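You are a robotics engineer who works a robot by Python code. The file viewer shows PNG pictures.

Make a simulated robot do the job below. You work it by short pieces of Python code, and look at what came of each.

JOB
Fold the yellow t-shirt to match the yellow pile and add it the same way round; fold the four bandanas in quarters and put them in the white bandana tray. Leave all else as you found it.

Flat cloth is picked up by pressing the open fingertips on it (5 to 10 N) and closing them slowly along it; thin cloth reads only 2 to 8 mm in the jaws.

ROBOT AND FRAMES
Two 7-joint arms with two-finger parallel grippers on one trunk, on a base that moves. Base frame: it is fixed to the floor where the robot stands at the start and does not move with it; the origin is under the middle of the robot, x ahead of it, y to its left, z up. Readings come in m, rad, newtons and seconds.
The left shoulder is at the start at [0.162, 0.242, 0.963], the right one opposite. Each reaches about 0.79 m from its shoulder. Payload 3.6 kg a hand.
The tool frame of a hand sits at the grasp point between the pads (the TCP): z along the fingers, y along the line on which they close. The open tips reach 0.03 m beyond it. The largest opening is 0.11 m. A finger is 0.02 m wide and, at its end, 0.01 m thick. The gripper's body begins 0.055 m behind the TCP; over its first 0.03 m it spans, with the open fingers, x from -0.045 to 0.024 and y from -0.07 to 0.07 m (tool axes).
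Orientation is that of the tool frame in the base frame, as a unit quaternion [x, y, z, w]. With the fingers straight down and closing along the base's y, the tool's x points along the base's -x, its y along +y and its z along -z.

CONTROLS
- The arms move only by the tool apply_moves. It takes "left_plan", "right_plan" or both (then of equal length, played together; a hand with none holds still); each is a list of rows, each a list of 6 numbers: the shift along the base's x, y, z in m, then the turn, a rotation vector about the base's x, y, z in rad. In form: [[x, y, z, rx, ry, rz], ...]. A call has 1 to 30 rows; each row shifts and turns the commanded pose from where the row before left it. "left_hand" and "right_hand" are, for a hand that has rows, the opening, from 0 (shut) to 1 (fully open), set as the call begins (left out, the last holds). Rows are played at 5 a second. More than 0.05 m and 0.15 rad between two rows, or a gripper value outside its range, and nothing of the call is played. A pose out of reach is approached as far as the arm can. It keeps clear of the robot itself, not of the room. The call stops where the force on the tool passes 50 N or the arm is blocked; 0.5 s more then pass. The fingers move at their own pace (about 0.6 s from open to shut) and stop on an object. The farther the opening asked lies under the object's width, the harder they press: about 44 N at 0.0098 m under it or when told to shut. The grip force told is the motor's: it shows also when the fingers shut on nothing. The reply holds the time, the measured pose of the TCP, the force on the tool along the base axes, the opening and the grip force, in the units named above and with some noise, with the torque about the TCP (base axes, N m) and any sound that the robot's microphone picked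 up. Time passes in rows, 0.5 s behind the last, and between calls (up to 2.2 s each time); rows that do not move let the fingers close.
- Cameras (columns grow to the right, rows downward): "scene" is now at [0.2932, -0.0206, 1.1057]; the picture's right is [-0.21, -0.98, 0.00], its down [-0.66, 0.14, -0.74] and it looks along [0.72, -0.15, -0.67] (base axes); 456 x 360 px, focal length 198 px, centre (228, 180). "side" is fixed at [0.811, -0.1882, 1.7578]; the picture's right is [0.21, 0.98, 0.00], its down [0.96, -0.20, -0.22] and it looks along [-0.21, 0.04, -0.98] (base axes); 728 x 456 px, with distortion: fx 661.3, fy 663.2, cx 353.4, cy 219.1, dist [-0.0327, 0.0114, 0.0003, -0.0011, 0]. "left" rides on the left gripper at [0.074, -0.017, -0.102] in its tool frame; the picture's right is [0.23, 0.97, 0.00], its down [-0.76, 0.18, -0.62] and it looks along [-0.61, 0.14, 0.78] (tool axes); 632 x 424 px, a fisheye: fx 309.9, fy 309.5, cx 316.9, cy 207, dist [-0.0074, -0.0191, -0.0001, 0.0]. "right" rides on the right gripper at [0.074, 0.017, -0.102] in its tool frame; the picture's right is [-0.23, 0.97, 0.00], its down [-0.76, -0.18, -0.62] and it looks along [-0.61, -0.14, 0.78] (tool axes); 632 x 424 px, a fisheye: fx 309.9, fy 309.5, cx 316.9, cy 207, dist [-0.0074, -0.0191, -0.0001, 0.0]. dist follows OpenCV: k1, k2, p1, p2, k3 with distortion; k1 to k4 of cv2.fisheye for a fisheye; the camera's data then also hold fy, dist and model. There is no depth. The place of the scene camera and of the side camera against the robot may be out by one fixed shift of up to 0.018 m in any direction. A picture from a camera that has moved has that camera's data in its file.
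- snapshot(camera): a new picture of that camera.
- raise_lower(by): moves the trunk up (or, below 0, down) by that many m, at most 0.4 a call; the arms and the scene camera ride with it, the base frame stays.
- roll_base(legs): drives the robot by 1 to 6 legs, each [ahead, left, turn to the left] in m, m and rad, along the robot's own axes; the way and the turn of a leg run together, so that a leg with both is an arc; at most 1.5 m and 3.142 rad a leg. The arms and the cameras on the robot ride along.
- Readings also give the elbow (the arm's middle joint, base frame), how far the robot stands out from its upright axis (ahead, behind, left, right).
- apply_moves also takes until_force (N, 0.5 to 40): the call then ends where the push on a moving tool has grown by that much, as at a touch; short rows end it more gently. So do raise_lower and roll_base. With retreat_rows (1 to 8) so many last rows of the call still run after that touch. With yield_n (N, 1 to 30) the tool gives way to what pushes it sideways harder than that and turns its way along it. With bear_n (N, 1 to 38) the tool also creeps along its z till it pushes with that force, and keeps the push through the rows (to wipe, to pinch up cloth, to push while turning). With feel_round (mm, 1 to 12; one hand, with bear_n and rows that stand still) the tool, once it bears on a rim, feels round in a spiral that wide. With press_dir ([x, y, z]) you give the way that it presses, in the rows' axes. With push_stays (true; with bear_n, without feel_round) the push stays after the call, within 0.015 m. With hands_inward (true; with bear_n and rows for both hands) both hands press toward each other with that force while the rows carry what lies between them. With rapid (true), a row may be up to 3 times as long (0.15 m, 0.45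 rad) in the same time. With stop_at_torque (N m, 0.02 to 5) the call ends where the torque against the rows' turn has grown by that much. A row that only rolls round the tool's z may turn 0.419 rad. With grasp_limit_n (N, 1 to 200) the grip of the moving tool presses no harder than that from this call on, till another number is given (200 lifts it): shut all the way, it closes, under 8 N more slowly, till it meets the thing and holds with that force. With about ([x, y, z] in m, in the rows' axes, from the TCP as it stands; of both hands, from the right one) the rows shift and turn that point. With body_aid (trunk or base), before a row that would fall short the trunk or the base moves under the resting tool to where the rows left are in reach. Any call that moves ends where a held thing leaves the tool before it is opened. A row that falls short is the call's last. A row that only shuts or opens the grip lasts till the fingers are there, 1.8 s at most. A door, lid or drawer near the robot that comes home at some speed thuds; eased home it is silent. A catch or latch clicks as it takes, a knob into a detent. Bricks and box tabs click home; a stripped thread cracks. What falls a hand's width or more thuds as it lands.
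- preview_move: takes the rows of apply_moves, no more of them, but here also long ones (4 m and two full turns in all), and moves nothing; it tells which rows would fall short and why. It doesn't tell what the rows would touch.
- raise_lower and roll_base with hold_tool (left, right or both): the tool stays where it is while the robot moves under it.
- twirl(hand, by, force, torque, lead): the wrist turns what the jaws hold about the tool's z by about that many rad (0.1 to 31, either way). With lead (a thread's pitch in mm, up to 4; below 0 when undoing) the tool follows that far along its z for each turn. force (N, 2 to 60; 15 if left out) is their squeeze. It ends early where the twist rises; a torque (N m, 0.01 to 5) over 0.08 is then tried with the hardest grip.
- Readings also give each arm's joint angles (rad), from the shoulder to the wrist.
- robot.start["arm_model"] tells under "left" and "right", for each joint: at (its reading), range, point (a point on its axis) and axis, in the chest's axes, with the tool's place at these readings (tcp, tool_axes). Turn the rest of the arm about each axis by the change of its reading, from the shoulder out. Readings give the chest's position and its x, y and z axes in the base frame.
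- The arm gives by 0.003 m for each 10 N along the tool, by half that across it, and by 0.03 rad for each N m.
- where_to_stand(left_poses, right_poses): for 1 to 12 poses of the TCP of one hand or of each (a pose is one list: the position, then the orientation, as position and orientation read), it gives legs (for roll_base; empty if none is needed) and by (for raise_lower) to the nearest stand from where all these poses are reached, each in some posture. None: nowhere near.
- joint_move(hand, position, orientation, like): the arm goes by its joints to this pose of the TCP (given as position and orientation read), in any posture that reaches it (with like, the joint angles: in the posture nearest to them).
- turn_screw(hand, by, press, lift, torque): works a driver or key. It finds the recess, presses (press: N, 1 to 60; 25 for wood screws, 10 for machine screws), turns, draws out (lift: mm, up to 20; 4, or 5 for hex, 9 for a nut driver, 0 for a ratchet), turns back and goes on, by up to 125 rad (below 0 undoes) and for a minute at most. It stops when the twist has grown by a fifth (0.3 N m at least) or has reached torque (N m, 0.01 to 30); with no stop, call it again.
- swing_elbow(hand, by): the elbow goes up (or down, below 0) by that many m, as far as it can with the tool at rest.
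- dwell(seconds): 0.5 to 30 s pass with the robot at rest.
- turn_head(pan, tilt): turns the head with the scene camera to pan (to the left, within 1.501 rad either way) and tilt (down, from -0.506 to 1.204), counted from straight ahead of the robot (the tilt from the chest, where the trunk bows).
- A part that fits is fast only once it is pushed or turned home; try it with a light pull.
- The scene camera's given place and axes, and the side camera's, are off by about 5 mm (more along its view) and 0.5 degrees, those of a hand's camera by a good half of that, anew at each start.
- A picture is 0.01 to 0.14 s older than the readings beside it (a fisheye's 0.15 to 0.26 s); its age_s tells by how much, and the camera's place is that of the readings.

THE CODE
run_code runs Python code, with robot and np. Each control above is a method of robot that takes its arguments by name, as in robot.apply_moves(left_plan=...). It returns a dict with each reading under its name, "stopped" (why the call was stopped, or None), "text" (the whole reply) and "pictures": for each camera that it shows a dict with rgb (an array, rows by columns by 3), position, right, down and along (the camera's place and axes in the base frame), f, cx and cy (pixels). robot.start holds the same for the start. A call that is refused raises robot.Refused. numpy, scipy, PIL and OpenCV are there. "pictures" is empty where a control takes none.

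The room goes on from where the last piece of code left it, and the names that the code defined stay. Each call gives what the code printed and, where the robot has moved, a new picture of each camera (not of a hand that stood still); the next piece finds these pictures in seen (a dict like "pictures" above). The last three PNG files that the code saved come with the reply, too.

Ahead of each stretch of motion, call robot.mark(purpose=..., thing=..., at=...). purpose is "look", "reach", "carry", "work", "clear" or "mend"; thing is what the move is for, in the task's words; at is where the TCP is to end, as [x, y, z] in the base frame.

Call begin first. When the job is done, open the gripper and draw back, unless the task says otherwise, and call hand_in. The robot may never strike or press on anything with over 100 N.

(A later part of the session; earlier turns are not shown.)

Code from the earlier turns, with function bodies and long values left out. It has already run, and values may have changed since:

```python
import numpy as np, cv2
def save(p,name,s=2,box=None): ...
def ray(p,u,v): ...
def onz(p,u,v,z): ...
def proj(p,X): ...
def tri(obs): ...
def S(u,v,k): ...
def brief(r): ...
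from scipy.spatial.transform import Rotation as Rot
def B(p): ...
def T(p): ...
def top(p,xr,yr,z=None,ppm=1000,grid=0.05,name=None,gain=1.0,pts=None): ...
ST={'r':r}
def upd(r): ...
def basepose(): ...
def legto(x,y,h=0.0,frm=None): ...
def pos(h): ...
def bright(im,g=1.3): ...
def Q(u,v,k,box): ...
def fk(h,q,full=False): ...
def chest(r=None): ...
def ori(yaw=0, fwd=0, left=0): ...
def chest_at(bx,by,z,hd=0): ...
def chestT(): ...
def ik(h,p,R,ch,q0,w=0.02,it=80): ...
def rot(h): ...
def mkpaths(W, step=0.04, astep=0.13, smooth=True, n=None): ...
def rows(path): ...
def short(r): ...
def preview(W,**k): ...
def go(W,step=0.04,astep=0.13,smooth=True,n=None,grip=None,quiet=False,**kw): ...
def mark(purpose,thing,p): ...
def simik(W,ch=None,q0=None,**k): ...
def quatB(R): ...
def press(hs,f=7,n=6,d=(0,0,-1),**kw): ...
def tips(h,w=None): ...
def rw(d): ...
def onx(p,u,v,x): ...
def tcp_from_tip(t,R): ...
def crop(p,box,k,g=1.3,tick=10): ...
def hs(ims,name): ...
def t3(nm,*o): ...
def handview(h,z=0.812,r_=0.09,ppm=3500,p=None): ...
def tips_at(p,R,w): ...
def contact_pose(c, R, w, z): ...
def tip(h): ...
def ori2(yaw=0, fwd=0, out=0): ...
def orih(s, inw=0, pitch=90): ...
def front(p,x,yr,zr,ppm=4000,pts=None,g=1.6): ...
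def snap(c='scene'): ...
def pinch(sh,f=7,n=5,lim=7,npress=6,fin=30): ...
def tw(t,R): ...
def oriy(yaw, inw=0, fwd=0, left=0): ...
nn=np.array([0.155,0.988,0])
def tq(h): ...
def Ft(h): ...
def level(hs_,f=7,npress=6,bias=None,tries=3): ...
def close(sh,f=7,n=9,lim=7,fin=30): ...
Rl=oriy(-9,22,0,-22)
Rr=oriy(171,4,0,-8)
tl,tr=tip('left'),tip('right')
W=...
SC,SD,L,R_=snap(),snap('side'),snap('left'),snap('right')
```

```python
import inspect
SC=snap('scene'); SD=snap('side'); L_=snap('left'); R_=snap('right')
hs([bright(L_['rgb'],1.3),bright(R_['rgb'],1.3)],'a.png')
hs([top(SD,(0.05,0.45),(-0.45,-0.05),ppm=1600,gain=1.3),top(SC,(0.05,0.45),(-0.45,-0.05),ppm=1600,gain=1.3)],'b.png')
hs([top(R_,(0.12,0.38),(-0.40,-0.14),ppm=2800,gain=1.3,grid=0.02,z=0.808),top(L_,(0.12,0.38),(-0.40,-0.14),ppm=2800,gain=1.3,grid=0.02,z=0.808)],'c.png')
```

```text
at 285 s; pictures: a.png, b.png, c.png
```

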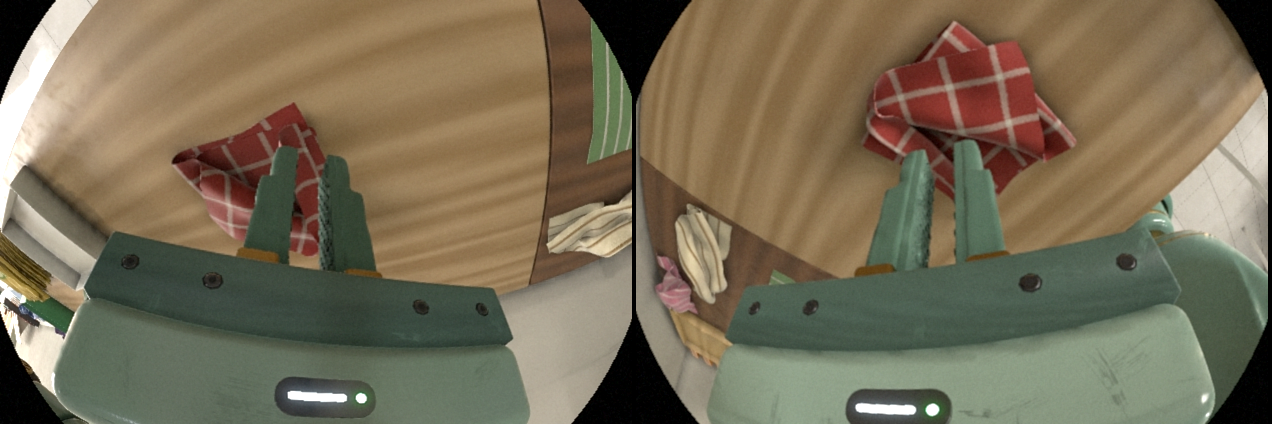

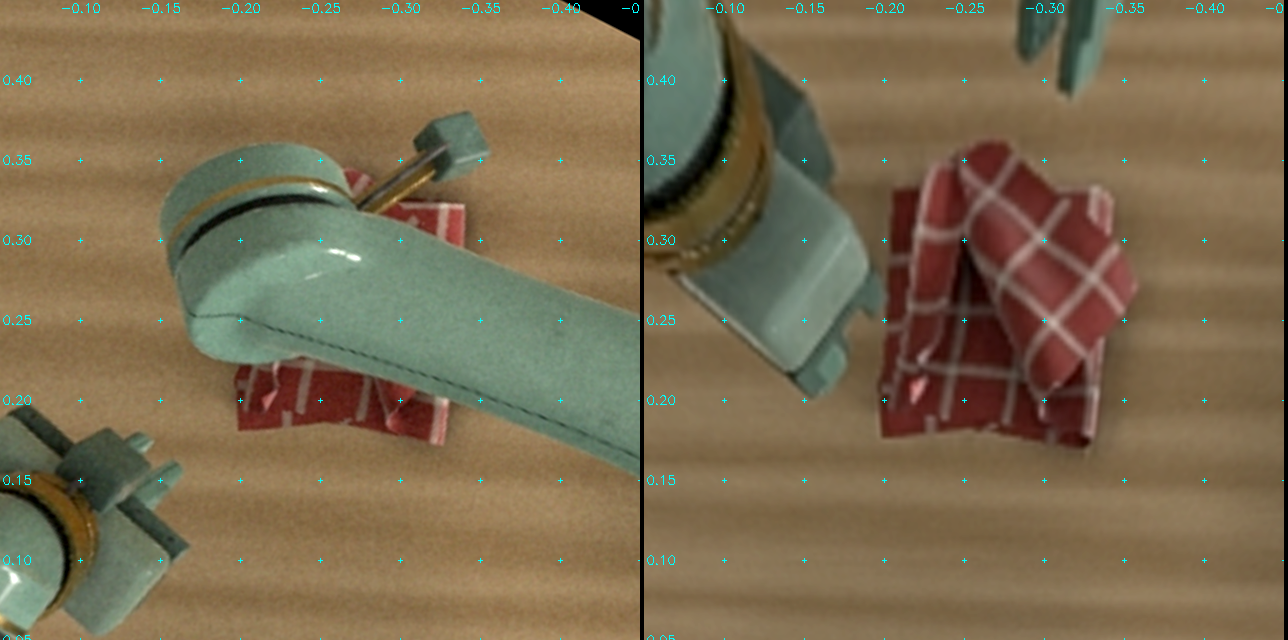

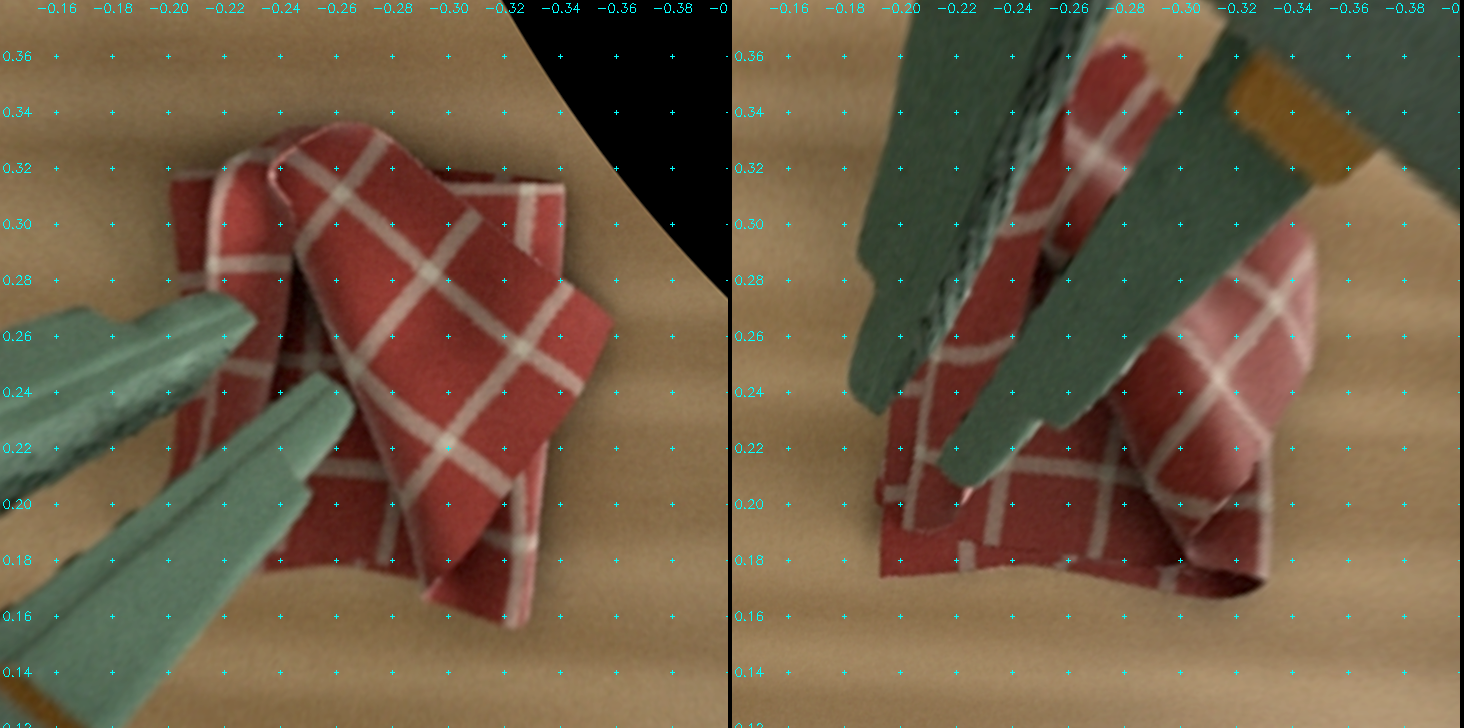

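```python
hs([crop(R_,(210,10,450,200),5)],'a.png')
hs([crop(L_,(160,90,350,270),5)],'b.png')
hs([crop(SC,(170,150,300,280),7)],'c.png')
print(T(R_['position']),T(L_['position']),T(SC['position']))
```

```text
[ 0.3252 -0.355   1.0613] [ 0.0844 -0.1176  1.0171] [-0.0471 -0.2474  1.2678]
at 285 s; pictures: a.png, b.png, c.png
```

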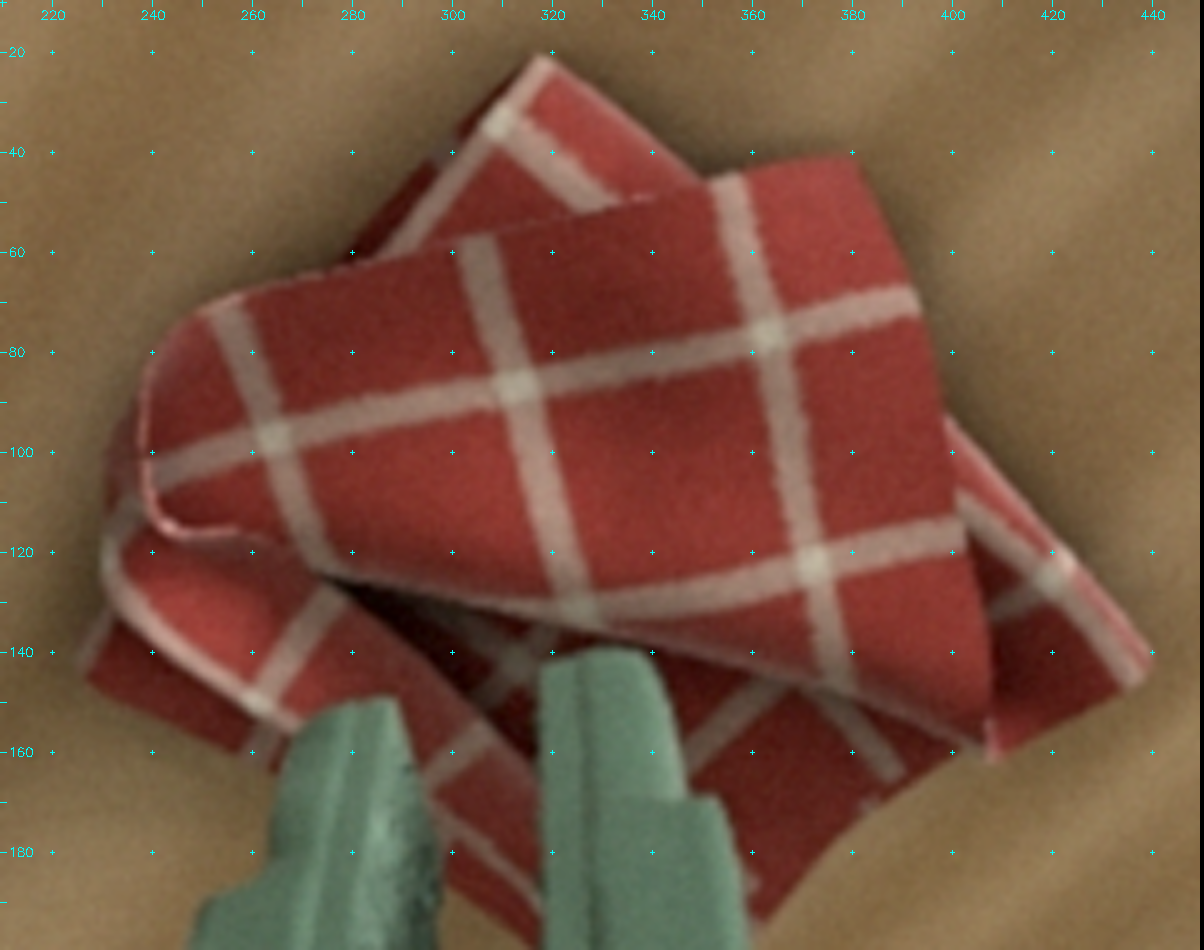

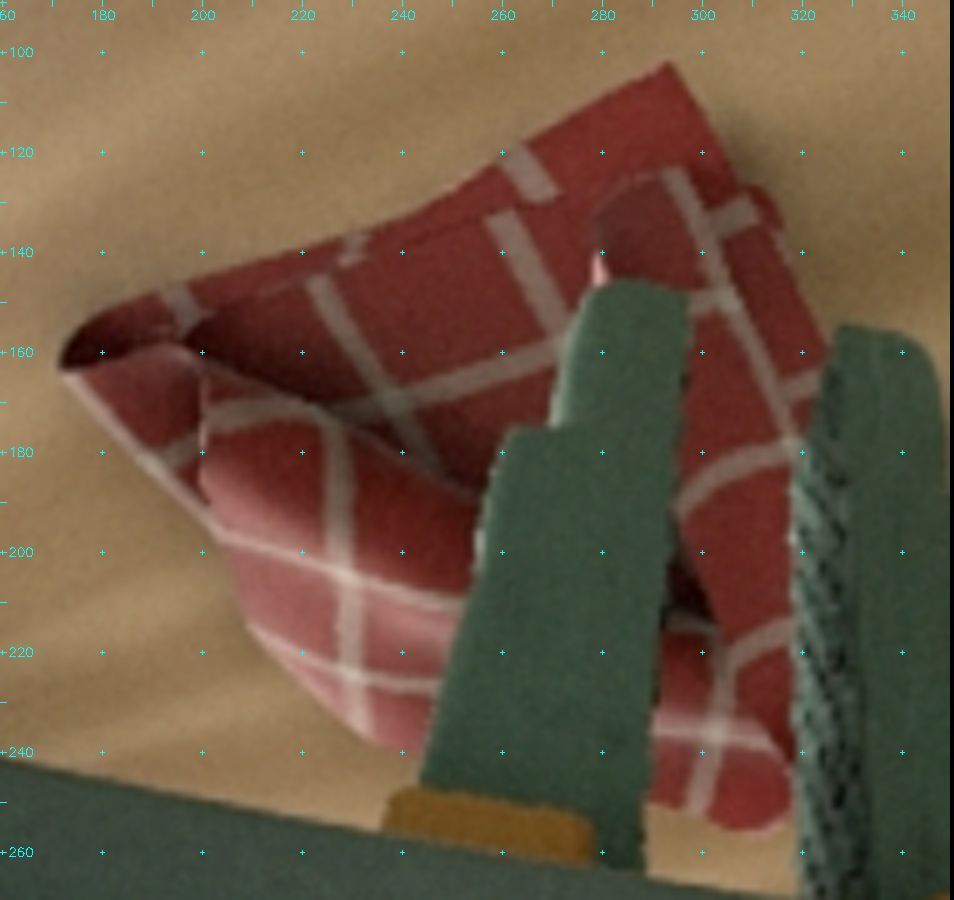

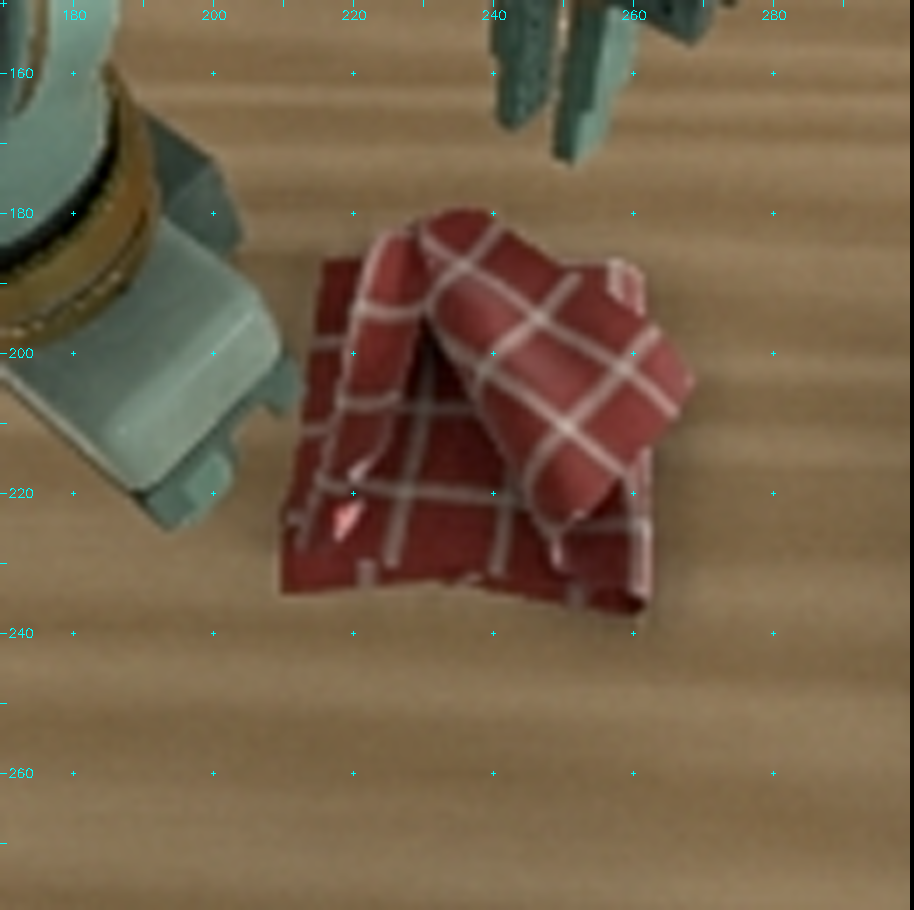

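```python
t3('C2',(R_,380,41),(SC,268.3,203.5))
t3('x1',(R_,363,76.5),(SC,258.8,202.2),(L_,229.5,225))
t3('x2',(R_,372,122.5),(SC,250.7,210.7),(L_,228,204))
t3('x3',(R_,312.5,86.5),(SC,246.5,195))
t3('x4',(R_,264,97.5),(SC,235.8,187.5),(L_,304,236))
t3('x5',(R_,325,131),(SC,239,202.5))
t3('e1',(R_,355.5,44.5),(SC,263.3,196.5))
t3('e2',(R_,393,69),(SC,266.5,208.5))
t3('in1',(R_,261.5,150),(SC,221.3,193))
t3('in1e',(R_,277,128),(SC,229.3,194.5))
t3('in2e',(R_,306,155),(SC,226,207))
t3('loopfar',(R_,309.5,34),(SC,257.5,187))
t3('loopnear',(R_,420,124),(SC,260.7,224.5))
t3('base',(L_,239,171),(SC,241.3,221.3))
t3('base2',(L_,274,159),(SC,227.5,220))
t3('ll',(L_,293.5,102),(SC,209.7,234.3))
```

```text
C2 [ 0.2665 -0.3572  0.8118] [0.0018, 0.0018]
x1 [ 0.262  -0.3264  0.8209] [0.0028, 0.0023, 0.0031]
x2 [ 0.2316 -0.3018  0.8254] [0.0027, 0.0025, 0.0033]
x3 [ 0.2863 -0.296   0.8233] [0.0011, 0.0011]
x4 [ 0.3141 -0.2639  0.8184] [0.0028, 0.0031, 0.0032]
x5 [ 0.2563 -0.2736  0.8298] [0.0007, 0.0007]
e1 [ 0.2816 -0.343   0.8236] [0.0015, 0.0015]
e2 [ 0.245  -0.3475  0.8197] [0.0007, 0.0007]
in1 [ 0.2888 -0.2255  0.8274] [0.0014, 0.0014]
in1e [ 0.2884 -0.248   0.8215] [0.0015, 0.0015]
in2e [ 0.251  -0.2389  0.8152] [0.0009, 0.0009]
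loopfar [ 0.3137 -0.329   0.8258] [0.0012, 0.0012]
loopnear [ 0.1951 -0.3273  0.8232] [0.0013, 0.0013]
base [ 0.2166 -0.2793  0.801 ] [0.0002, 0.0002]
base2 [ 0.2218 -0.2426  0.7976] [0.0001, 0.0001]
ll [ 0.1802 -0.1975  0.7953] [0.0007, 0.0007]
at 285 s; pictures: none, as the robot has not moved
```

```python
def orit(yaw,tilt,inw=0):
    # yaw about up; then fingers swung by tilt toward the tool's +y (left at yaw 0); inw swings them away from the camera side
    return ori(yaw)@Rot.from_rotvec([np.radians(-tilt),0,0]).as_matrix()@Rot.from_rotvec([0,np.radians(-inw),0]).as_matrix()
Rg=orit(187,-40); print(Rg.round(2))
def lowtip(p,R,w): return tips_at(p,R,w)
w=0.022
# lower finger's pad edge
def pose_lowfinger(xy,R,w,z):
    t=tips_at([0,0,0],R,w); s=1 if R[2,1]<0 else -1
    e=R@np.array([0,s*w/2,0.03])
    return np.array([xy[0]-e[0],xy[1]-e[1],z-t[:,2].min()])
pg=pose_lowfinger((0.264,-0.341),Rg,w,0.805); print(pg,tips_at(pg,Rg,w).round(3))
ppre=pg+np.array([0.004,-0.032,0.012])
RL=oriy(-80,0,0,0)
W={'left':[tw((0.225,-0.235,0.86),RL),tw((0.232,-0.251,0.8125),RL)],'right':[((0.28,-0.37,0.92),orit(175,-25)),(ppre,Rg)]}
simik(W); preview(W)
Re=orit(222,20); print(Re.round(2))
q=ik('right',tcp_from_tip((0.175,-0.195,0.815),Re),Re,chestT(),np.array(ST['r']['right_joint angles'])); print(q)
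```

```text
[[ 0.99  0.09 -0.08]
 [ 0.12 -0.76  0.64]
 [ 0.   -0.64 -0.77]]
[ 0.2653 -0.3518  0.8415] [[ 0.254 -0.342  0.811]
 [ 0.274 -0.34   0.811]
 [ 0.255 -0.35   0.805]
 [ 0.275 -0.347  0.805]
 [ 0.252 -0.325  0.826]
 [ 0.272 -0.323  0.826]
 [ 0.251 -0.318  0.832]
 [ 0.271 -0.315  0.832]]
left worst 0.0 min [ 1.49  0.2  -1.56  1.56  1.9  -1.93  0.55] max [ 1.71  0.61 -1.52  2.2   2.04 -1.77  1.43]
right worst 0.0003 min [ 0.86  0.25 -1.3   1.48  1.97 -2.24 -1.99] max [ 1.62  0.55 -0.58  1.75  2.2  -1.89 -0.44]
rows 9 every row is in reach
[[ 0.74  0.63  0.23]
 [ 0.67 -0.7  -0.25]
 [ 0.    0.34 -0.94]]
(array([ 1.311 , -0.1249, -1.4836,  1.5623,  1.9408, -2.5946, -1.2275]), np.float64(1.4182973461934164e-05), array([ 0.121 , -0.4275,  0.9974]))
at 285 s; pictures: scene, side
```

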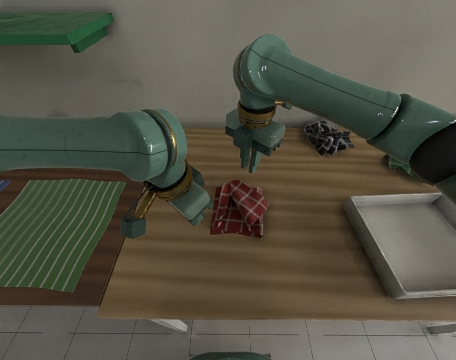

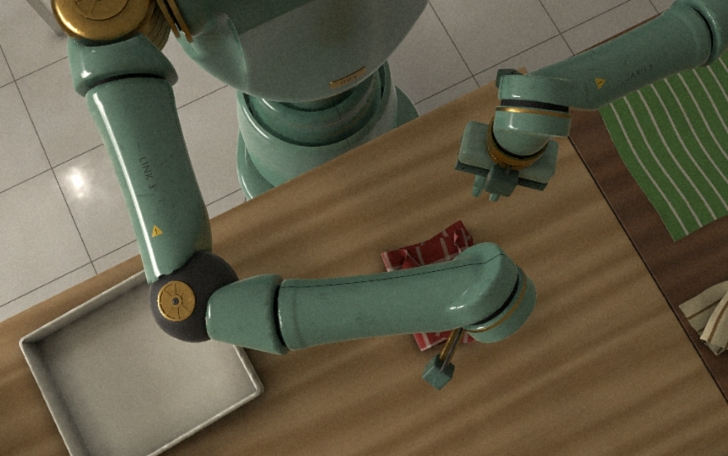

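```python
mark('mend','red bandana: inner edge',(0.232,-0.17,0.843))
w=0.024
pg=pose_lowfinger((0.265,-0.348),Rg,w,0.8045); ppre=pg+np.array([0.003,-0.026,0.003])
W={'left':[tw((0.228,-0.245,0.855),RL),tw((0.232,-0.251,0.8125),RL)],'right':[((0.28,-0.37,0.92),orit(175,-25)),(ppre+[0,-0.005,0.01],Rg)]}
go(W,grip={'left':0.013,'right':w},quiet=True)
go({'left':[tw((0.232,-0.215,0.812),RL),tw((0.232,-0.18,0.812),RL),tw((0.225,-0.13,0.84),RL),tw((0.20,-0.02,0.93),oriy(-80,10))],
    'right':[(ppre,Rg),(ppre,Rg),(ppre,Rg),(ppre,Rg)]},step=0.022)
SC=snap('scene'); L_=snap('left'); R_=snap('right')
hs([bright(L_['rgb'],1.3),bright(R_['rgb'],1.3)],'a.png')
hs([crop(SC,(170,150,310,280),6)],'c.png')
```

```text
t=289.9 stop=None
  L p=[ 0.1988 -0.0149  0.9603] z=[ 0.03 -0.17 -0.98] y=[ 0.99  0.17 -0.  ] F=[ 0.  -0.3  0. ] w=0.0133 g=0.1
  R p=[ 0.269  -0.384   0.8451] z=[-0.08  0.64 -0.77] y=[ 0.09 -0.76 -0.64] F=[-0.1 -0.1  0. ] w=0.0241 g=0.1
left joints allow a turn about the tool's z of: [3.84, -2.967]
right joints allow a turn about the tool's z of: [5.76, -1.047]
at 290 s; pictures: scene, right, left, side, a.png, c.png
```

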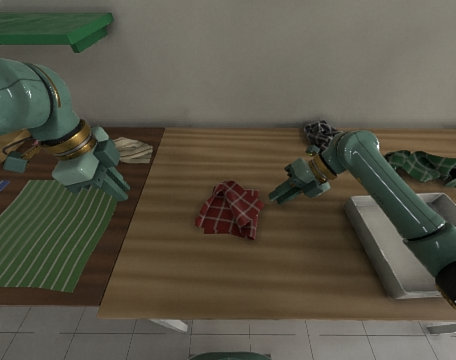

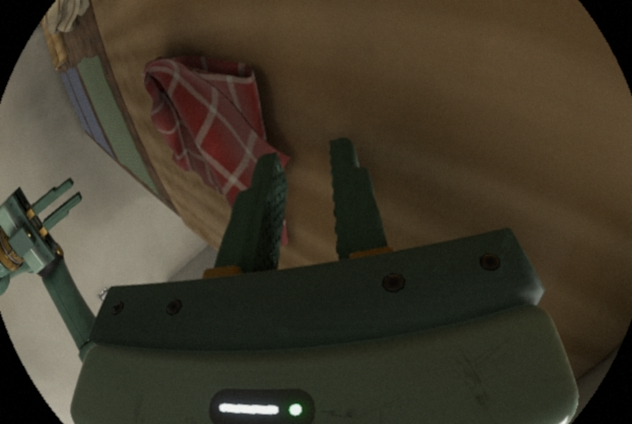

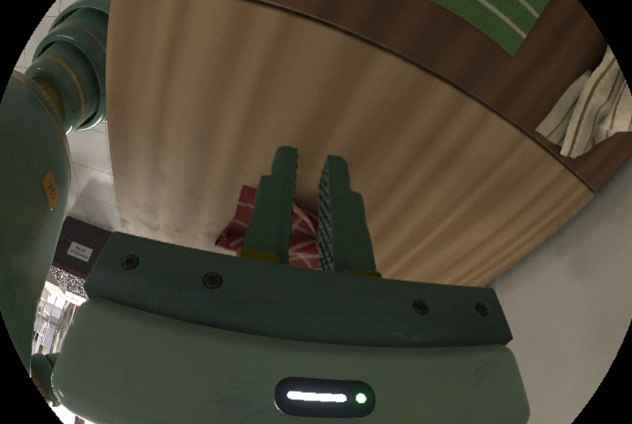

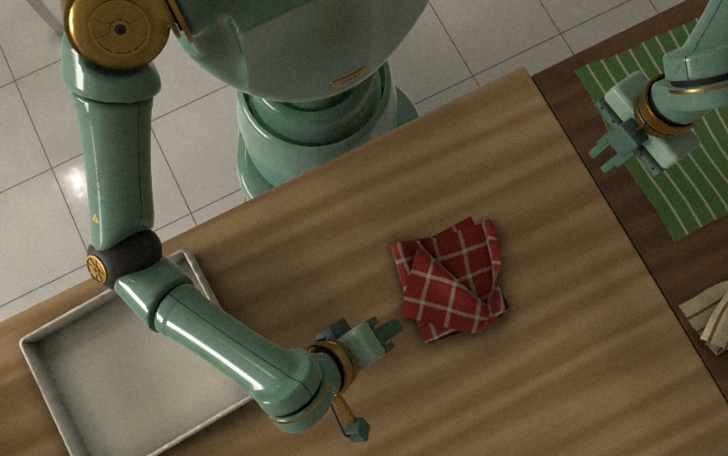

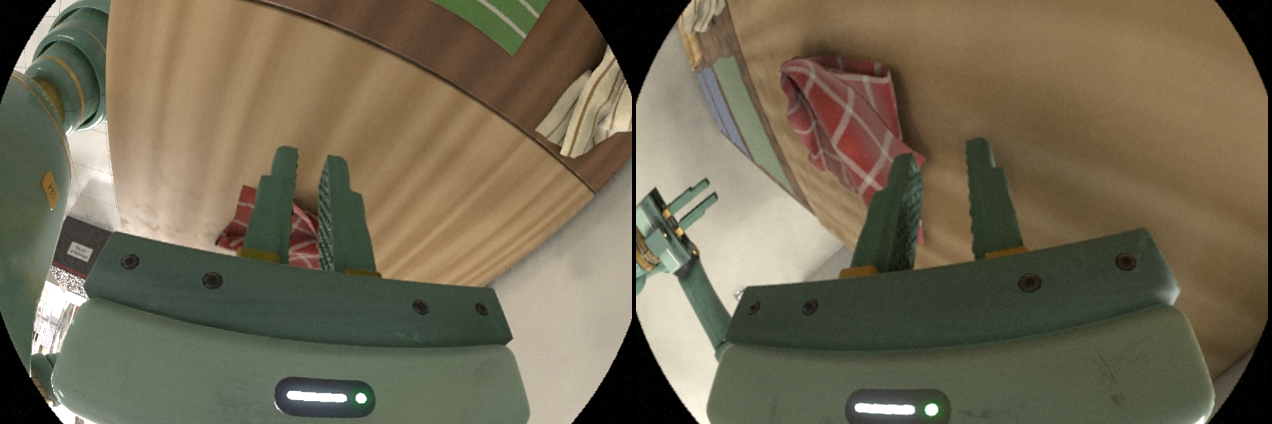

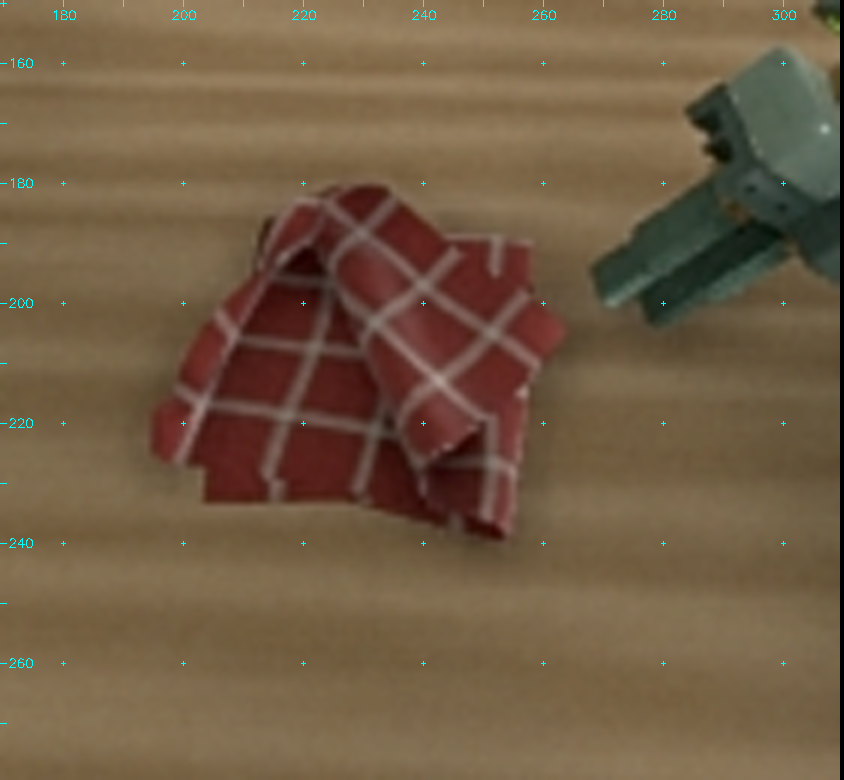

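```python
SD=snap('side')
hs([crop(R_,(130,40,380,260),4,g=2.0)],'a.png')
hs([crop(SD,(370,200,520,360),6)],'b.png')
hs([top(SD,(0.12,0.38),(-0.40,-0.12),ppm=2400,gain=1.3,grid=0.02,z=0.812),top(SC,(0.12,0.38),(-0.40,-0.12),ppm=2400,gain=1.3,grid=0.02,z=0.812)],'c.png')
t3('C2',(R_,290,159),(SC,263.7,205))
print(tips('right').round(3)); print(proj(R_,B(tips('right'))).round(0))
```

```text
C2 [ 0.2583 -0.3424  0.8152] [0.0013, 0.0013]
[[ 0.258 -0.375  0.814]
 [ 0.278 -0.373  0.814]
 [ 0.259 -0.383  0.808]
 [ 0.279 -0.381  0.808]
 [ 0.256 -0.357  0.83 ]
 [ 0.276 -0.355  0.83 ]
 [ 0.255 -0.349  0.836]
 [ 0.275 -0.347  0.836]]
[[336. 174.]
 [328. 140.]
 [355. 171.]
 [348. 136.]
 [290. 183.]
 [279. 150.]
 [272. 187.]
 [260. 155.]]
at 290 s; pictures: a.png, b.png, c.png
```

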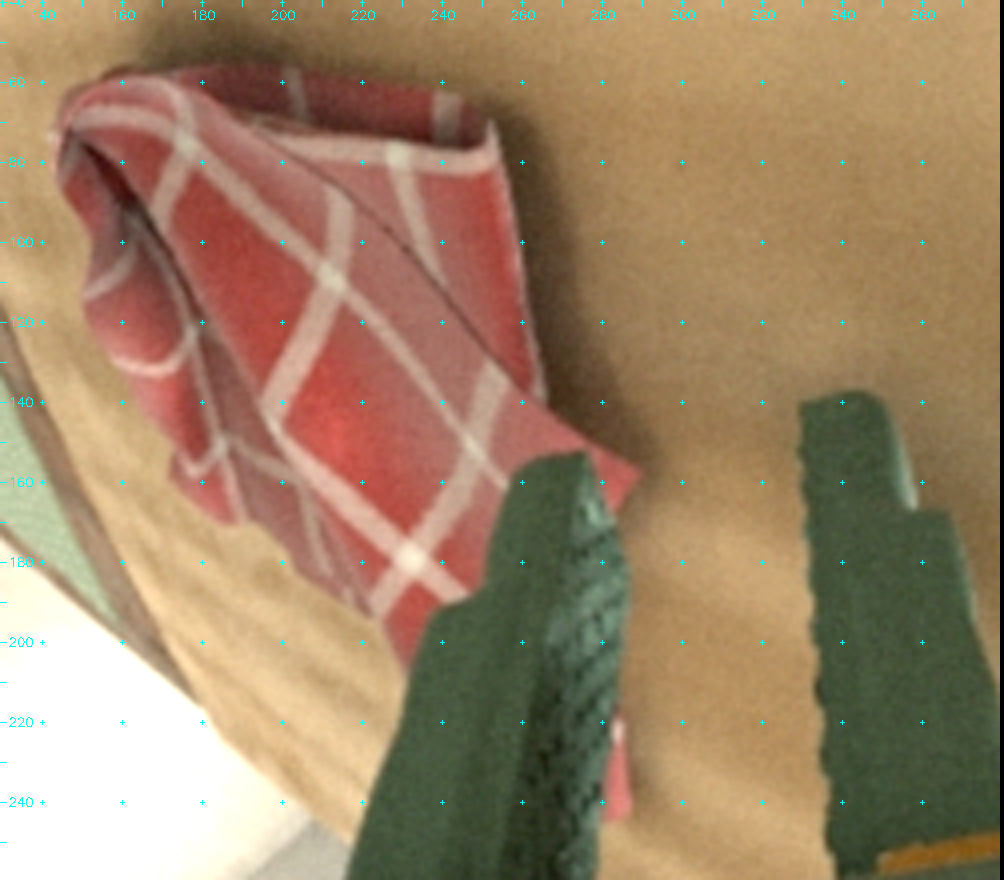

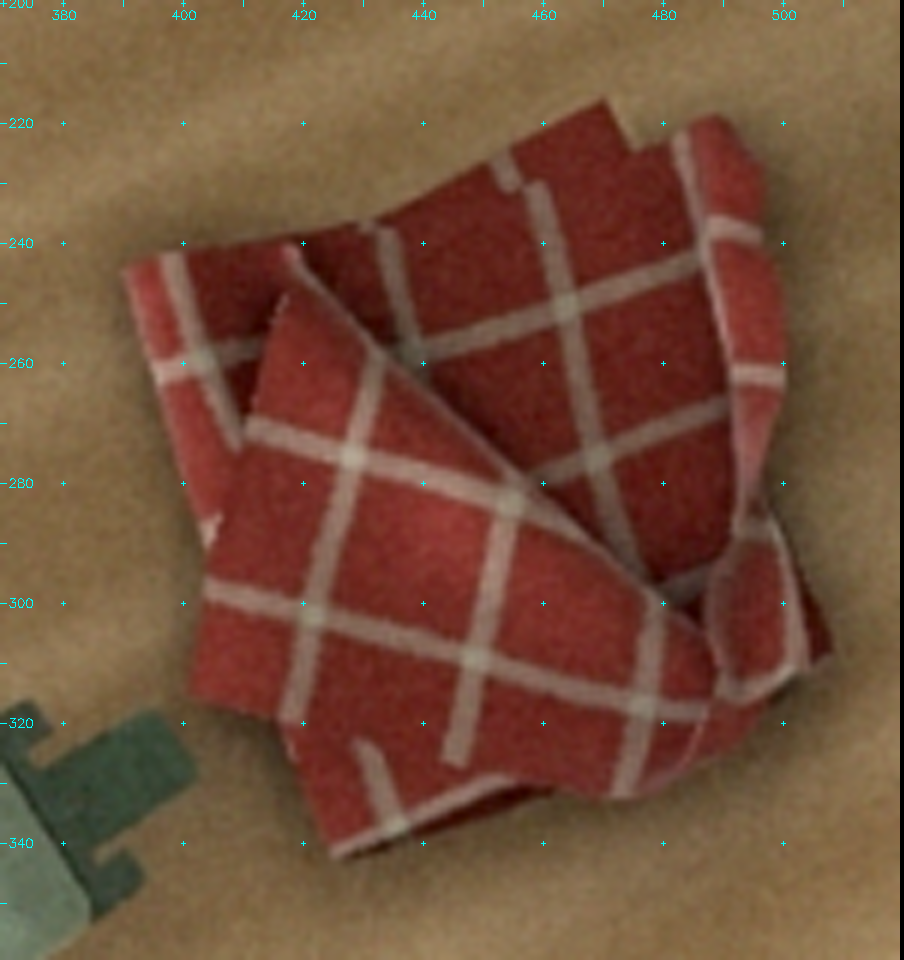

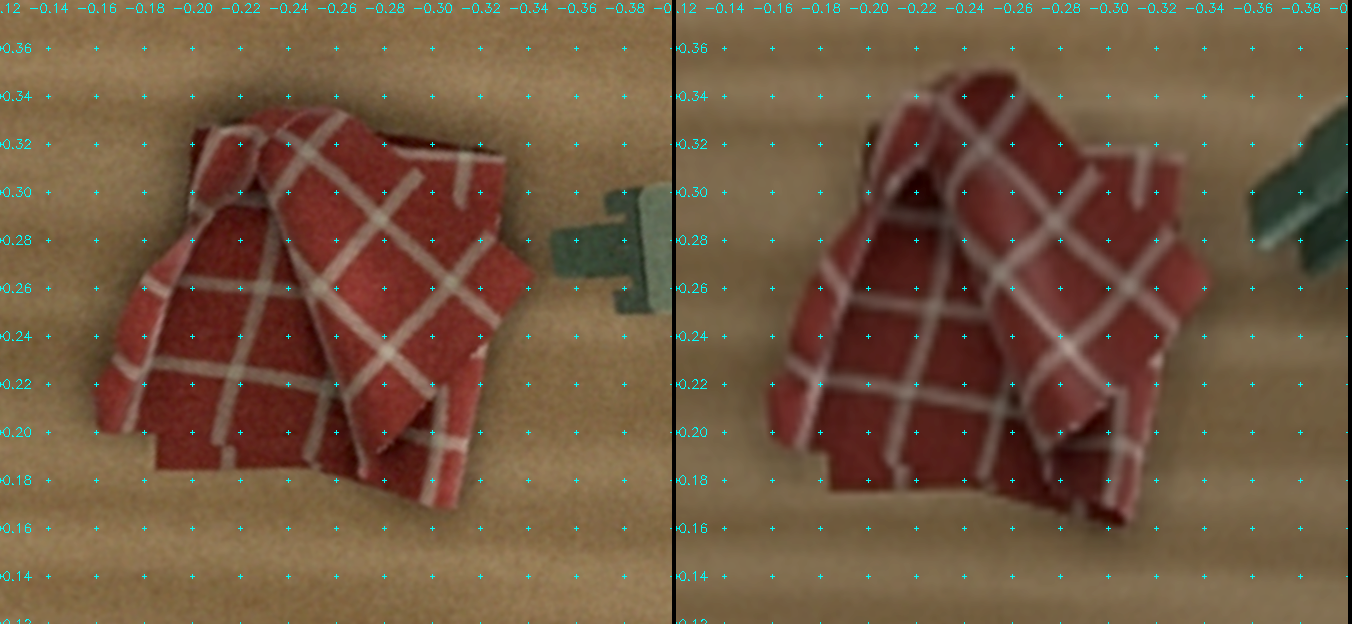

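```python
mark('mend','red bandana: turned-back corner',(0.258,-0.345,0.843))
pg=pose_lowfinger((0.257,-0.3325),Rg,w,0.8045)
go({'right':[(pg+[0.001,-0.018,0],Rg),(pg,Rg)]},step=0.012,quiet=True)
R_=snap('right'); a=crop(R_,(200,80,400,260),3,g=2.0)
r=upd(robot.apply_moves(right_plan=[rw((0,0.0003,0.0005))]*4,right_hand=0,grasp_limit_n=30)); short(r)
R2=snap('right'); hs([a,crop(R2,(200,80,400,260),3,g=2.0)],'a.png')
```

```text
t=293.1 stop=None
  L p=[ 0.1988 -0.0144  0.9602] z=[ 0.03 -0.17 -0.98] y=[0.99 0.17 0.  ] F=[ 0.3 -0.3  0. ] w=0.0133 g=0.2
  R p=[ 0.2578 -0.3405  0.8434] z=[-0.08  0.63 -0.77] y=[ 0.1  -0.76 -0.64] F=[-0.4 -0.1  0.1] w=0.0017 g=27.0
right joints allow a turn about the tool's z of: [5.76, -1.222]
at 293 s; pictures: scene, right, side, a.png
```

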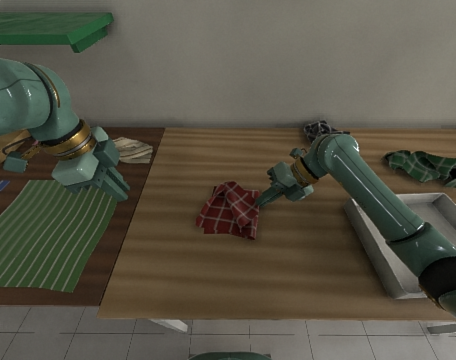

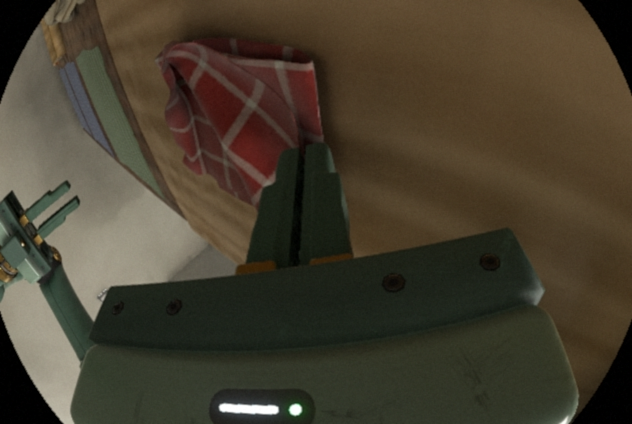

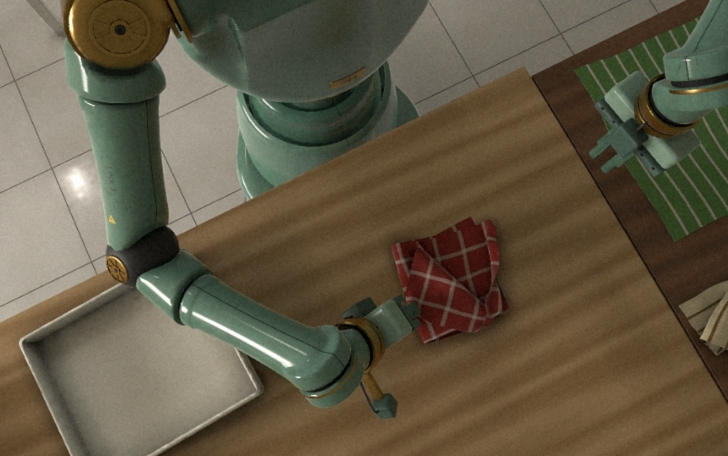

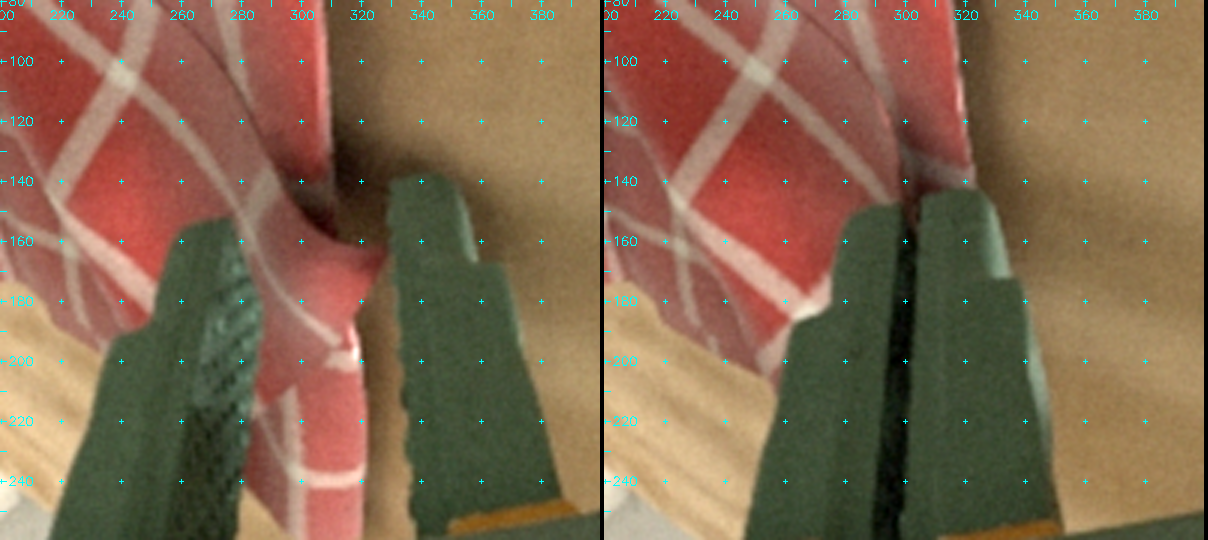

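```python
mark('work','red bandana: top corner',(0.195,-0.18,0.85))
W={'right':[tw((0.252,-0.308,0.85),orit(192,-30)),tw((0.232,-0.26,0.872),orit(205,-5)),tw((0.21,-0.208,0.85),orit(215,15)),tw((0.201,-0.187,0.828),orit(218,22))]}
go(W,step=0.025,astep=0.12)
SC=snap('scene'); SD=snap('side'); R_=snap('right'); L_=snap('left')
hs([top(SD,(0.12,0.38),(-0.40,-0.12),ppm=2400,gain=1.3,grid=0.02,z=0.812),top(SC,(0.12,0.38),(-0.40,-0.12),ppm=2400,gain=1.3,grid=0.02,z=0.812)],'c.png')
hs([crop(R_,(150,0,500,260),3,g=1.6)],'a.png')
```

```text
t=295.8 stop=None
  L p=[ 0.1989 -0.0144  0.9601] z=[ 0.03 -0.17 -0.98] y=[0.99 0.17 0.  ] F=[ 0.5 -0.1  0. ] w=0.0133 g=0.1
  R p=[ 0.1944 -0.1784  0.8573] z=[ 0.23 -0.29 -0.93] y=[ 0.57 -0.73  0.37] F=[-0.3  0.6  0.4] w=0.0017 g=27.1
right joints allow a turn about the tool's z of: [4.712, -1.92]
at 296 s; pictures: scene, right, side, c.png, a.png
```

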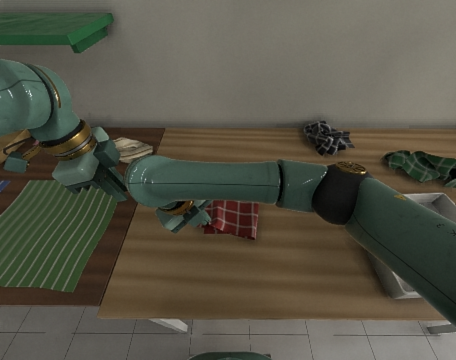

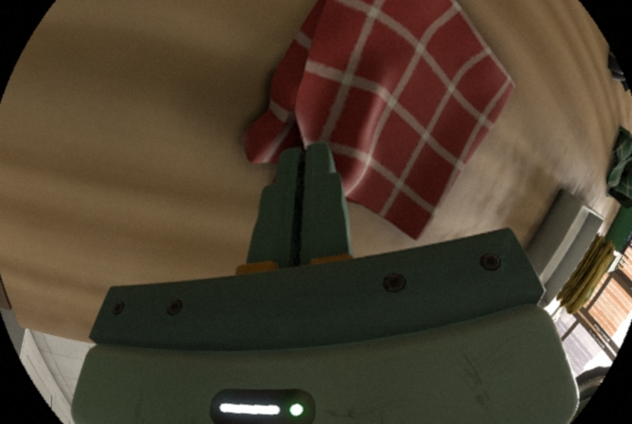

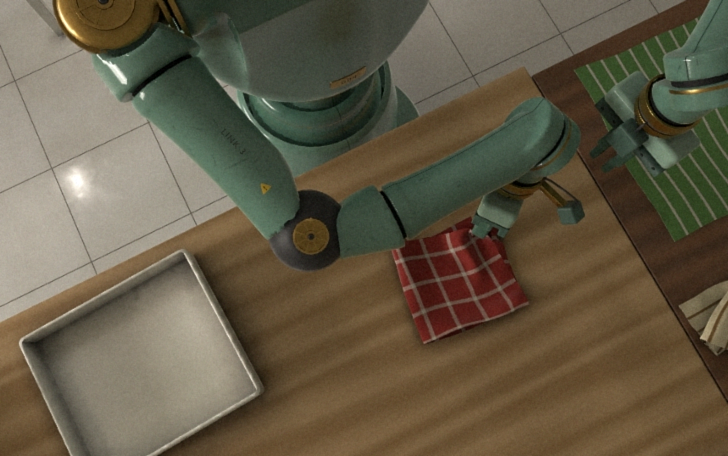

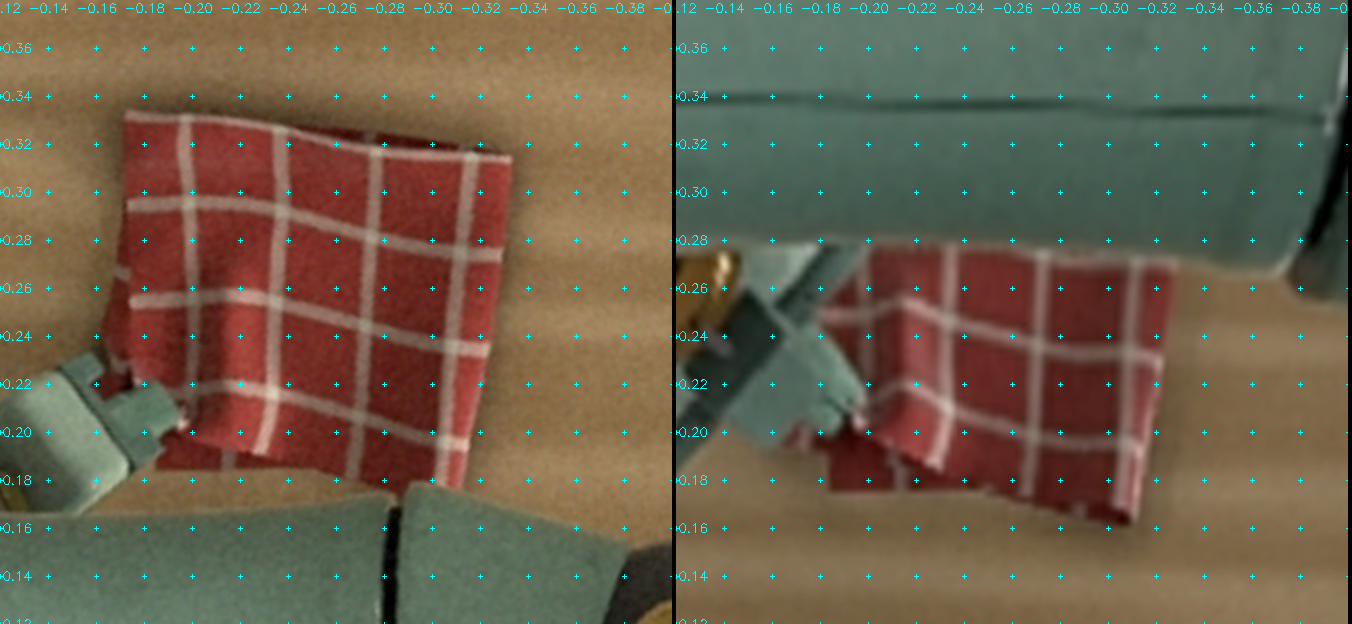

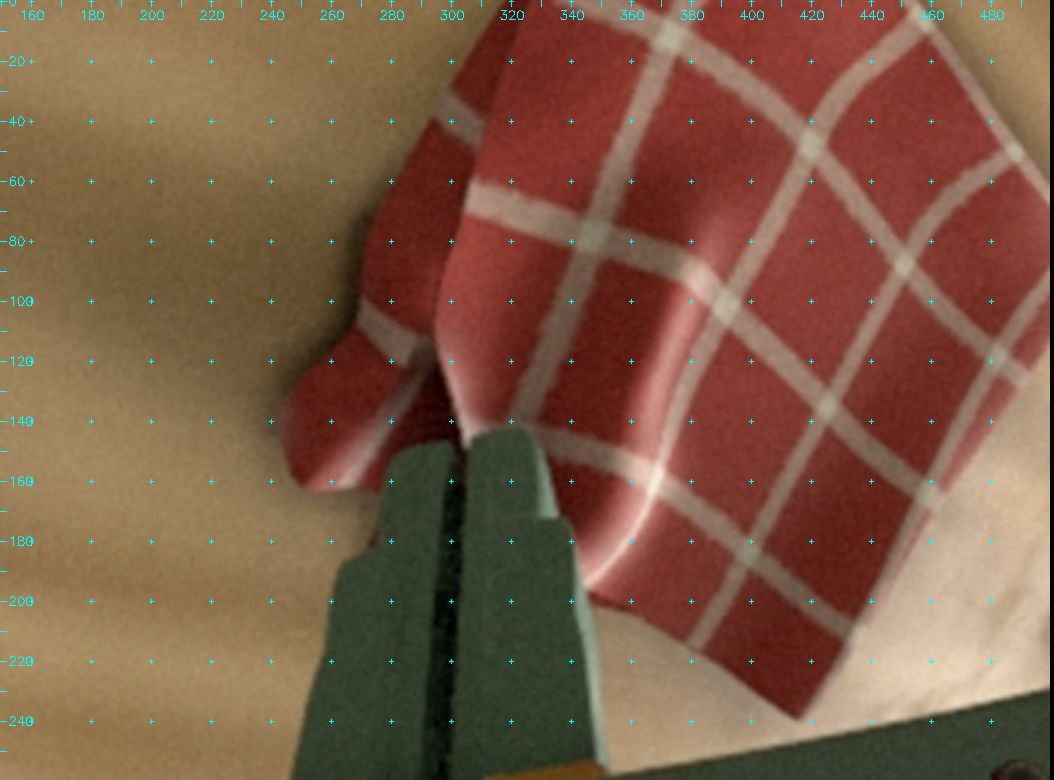

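```python
Rr=orit(218,25)
go({'right':[tw((0.195,-0.177,0.823),Rr)]},n=2,quiet=True)
mark('clear','red bandana',(0.18,-0.16,0.88))
go({'right':[tw((0.193,-0.174,0.824),Rr),tw((0.18,-0.155,0.835),Rr),tw((0.19,-0.17,0.885),orit(210,15))]},step=0.015,grip={'right':0.036},quiet=True)
RLg=oriy(-8.5,20); RRg=oriy(171.5,20)
print(RLg[:,2],RRg[:,2])
W={'left':[(None,None),tw((0.17,-0.15,0.92),oriy(-45,15)),tw((0.172,-0.29,0.875),RLg)],'right':[tw((0.27,-0.28,0.90),oriy(185,10)),tw((0.305,-0.325,0.89),RRg),tw((0.305,-0.325,0.875),RRg)]}
simik(W); preview(W)
SC=snap('scene'); R_=snap('right')
hs([crop(R_,(150,0,500,260),3,g=1.6)],'a.png')
```

```text
[ 0.3383 -0.0506 -0.9397] [-0.3383  0.0506 -0.9397]
left worst 0.0003 min [ 1.61  0.14 -1.72  2.01  1.71 -1.87  0.21] max [ 1.75  1.05 -1.32  2.28  2.21 -1.74  2.32]
right worst 0.0001 min [ 1.54 -0.18 -1.48  0.96  2.16 -2.42 -1.29] max [ 1.58  0.18 -1.27  1.44  2.45 -2.34 -1.16]
rows 14 every row is in reach
at 299 s; pictures: scene, right, side, a.png
```

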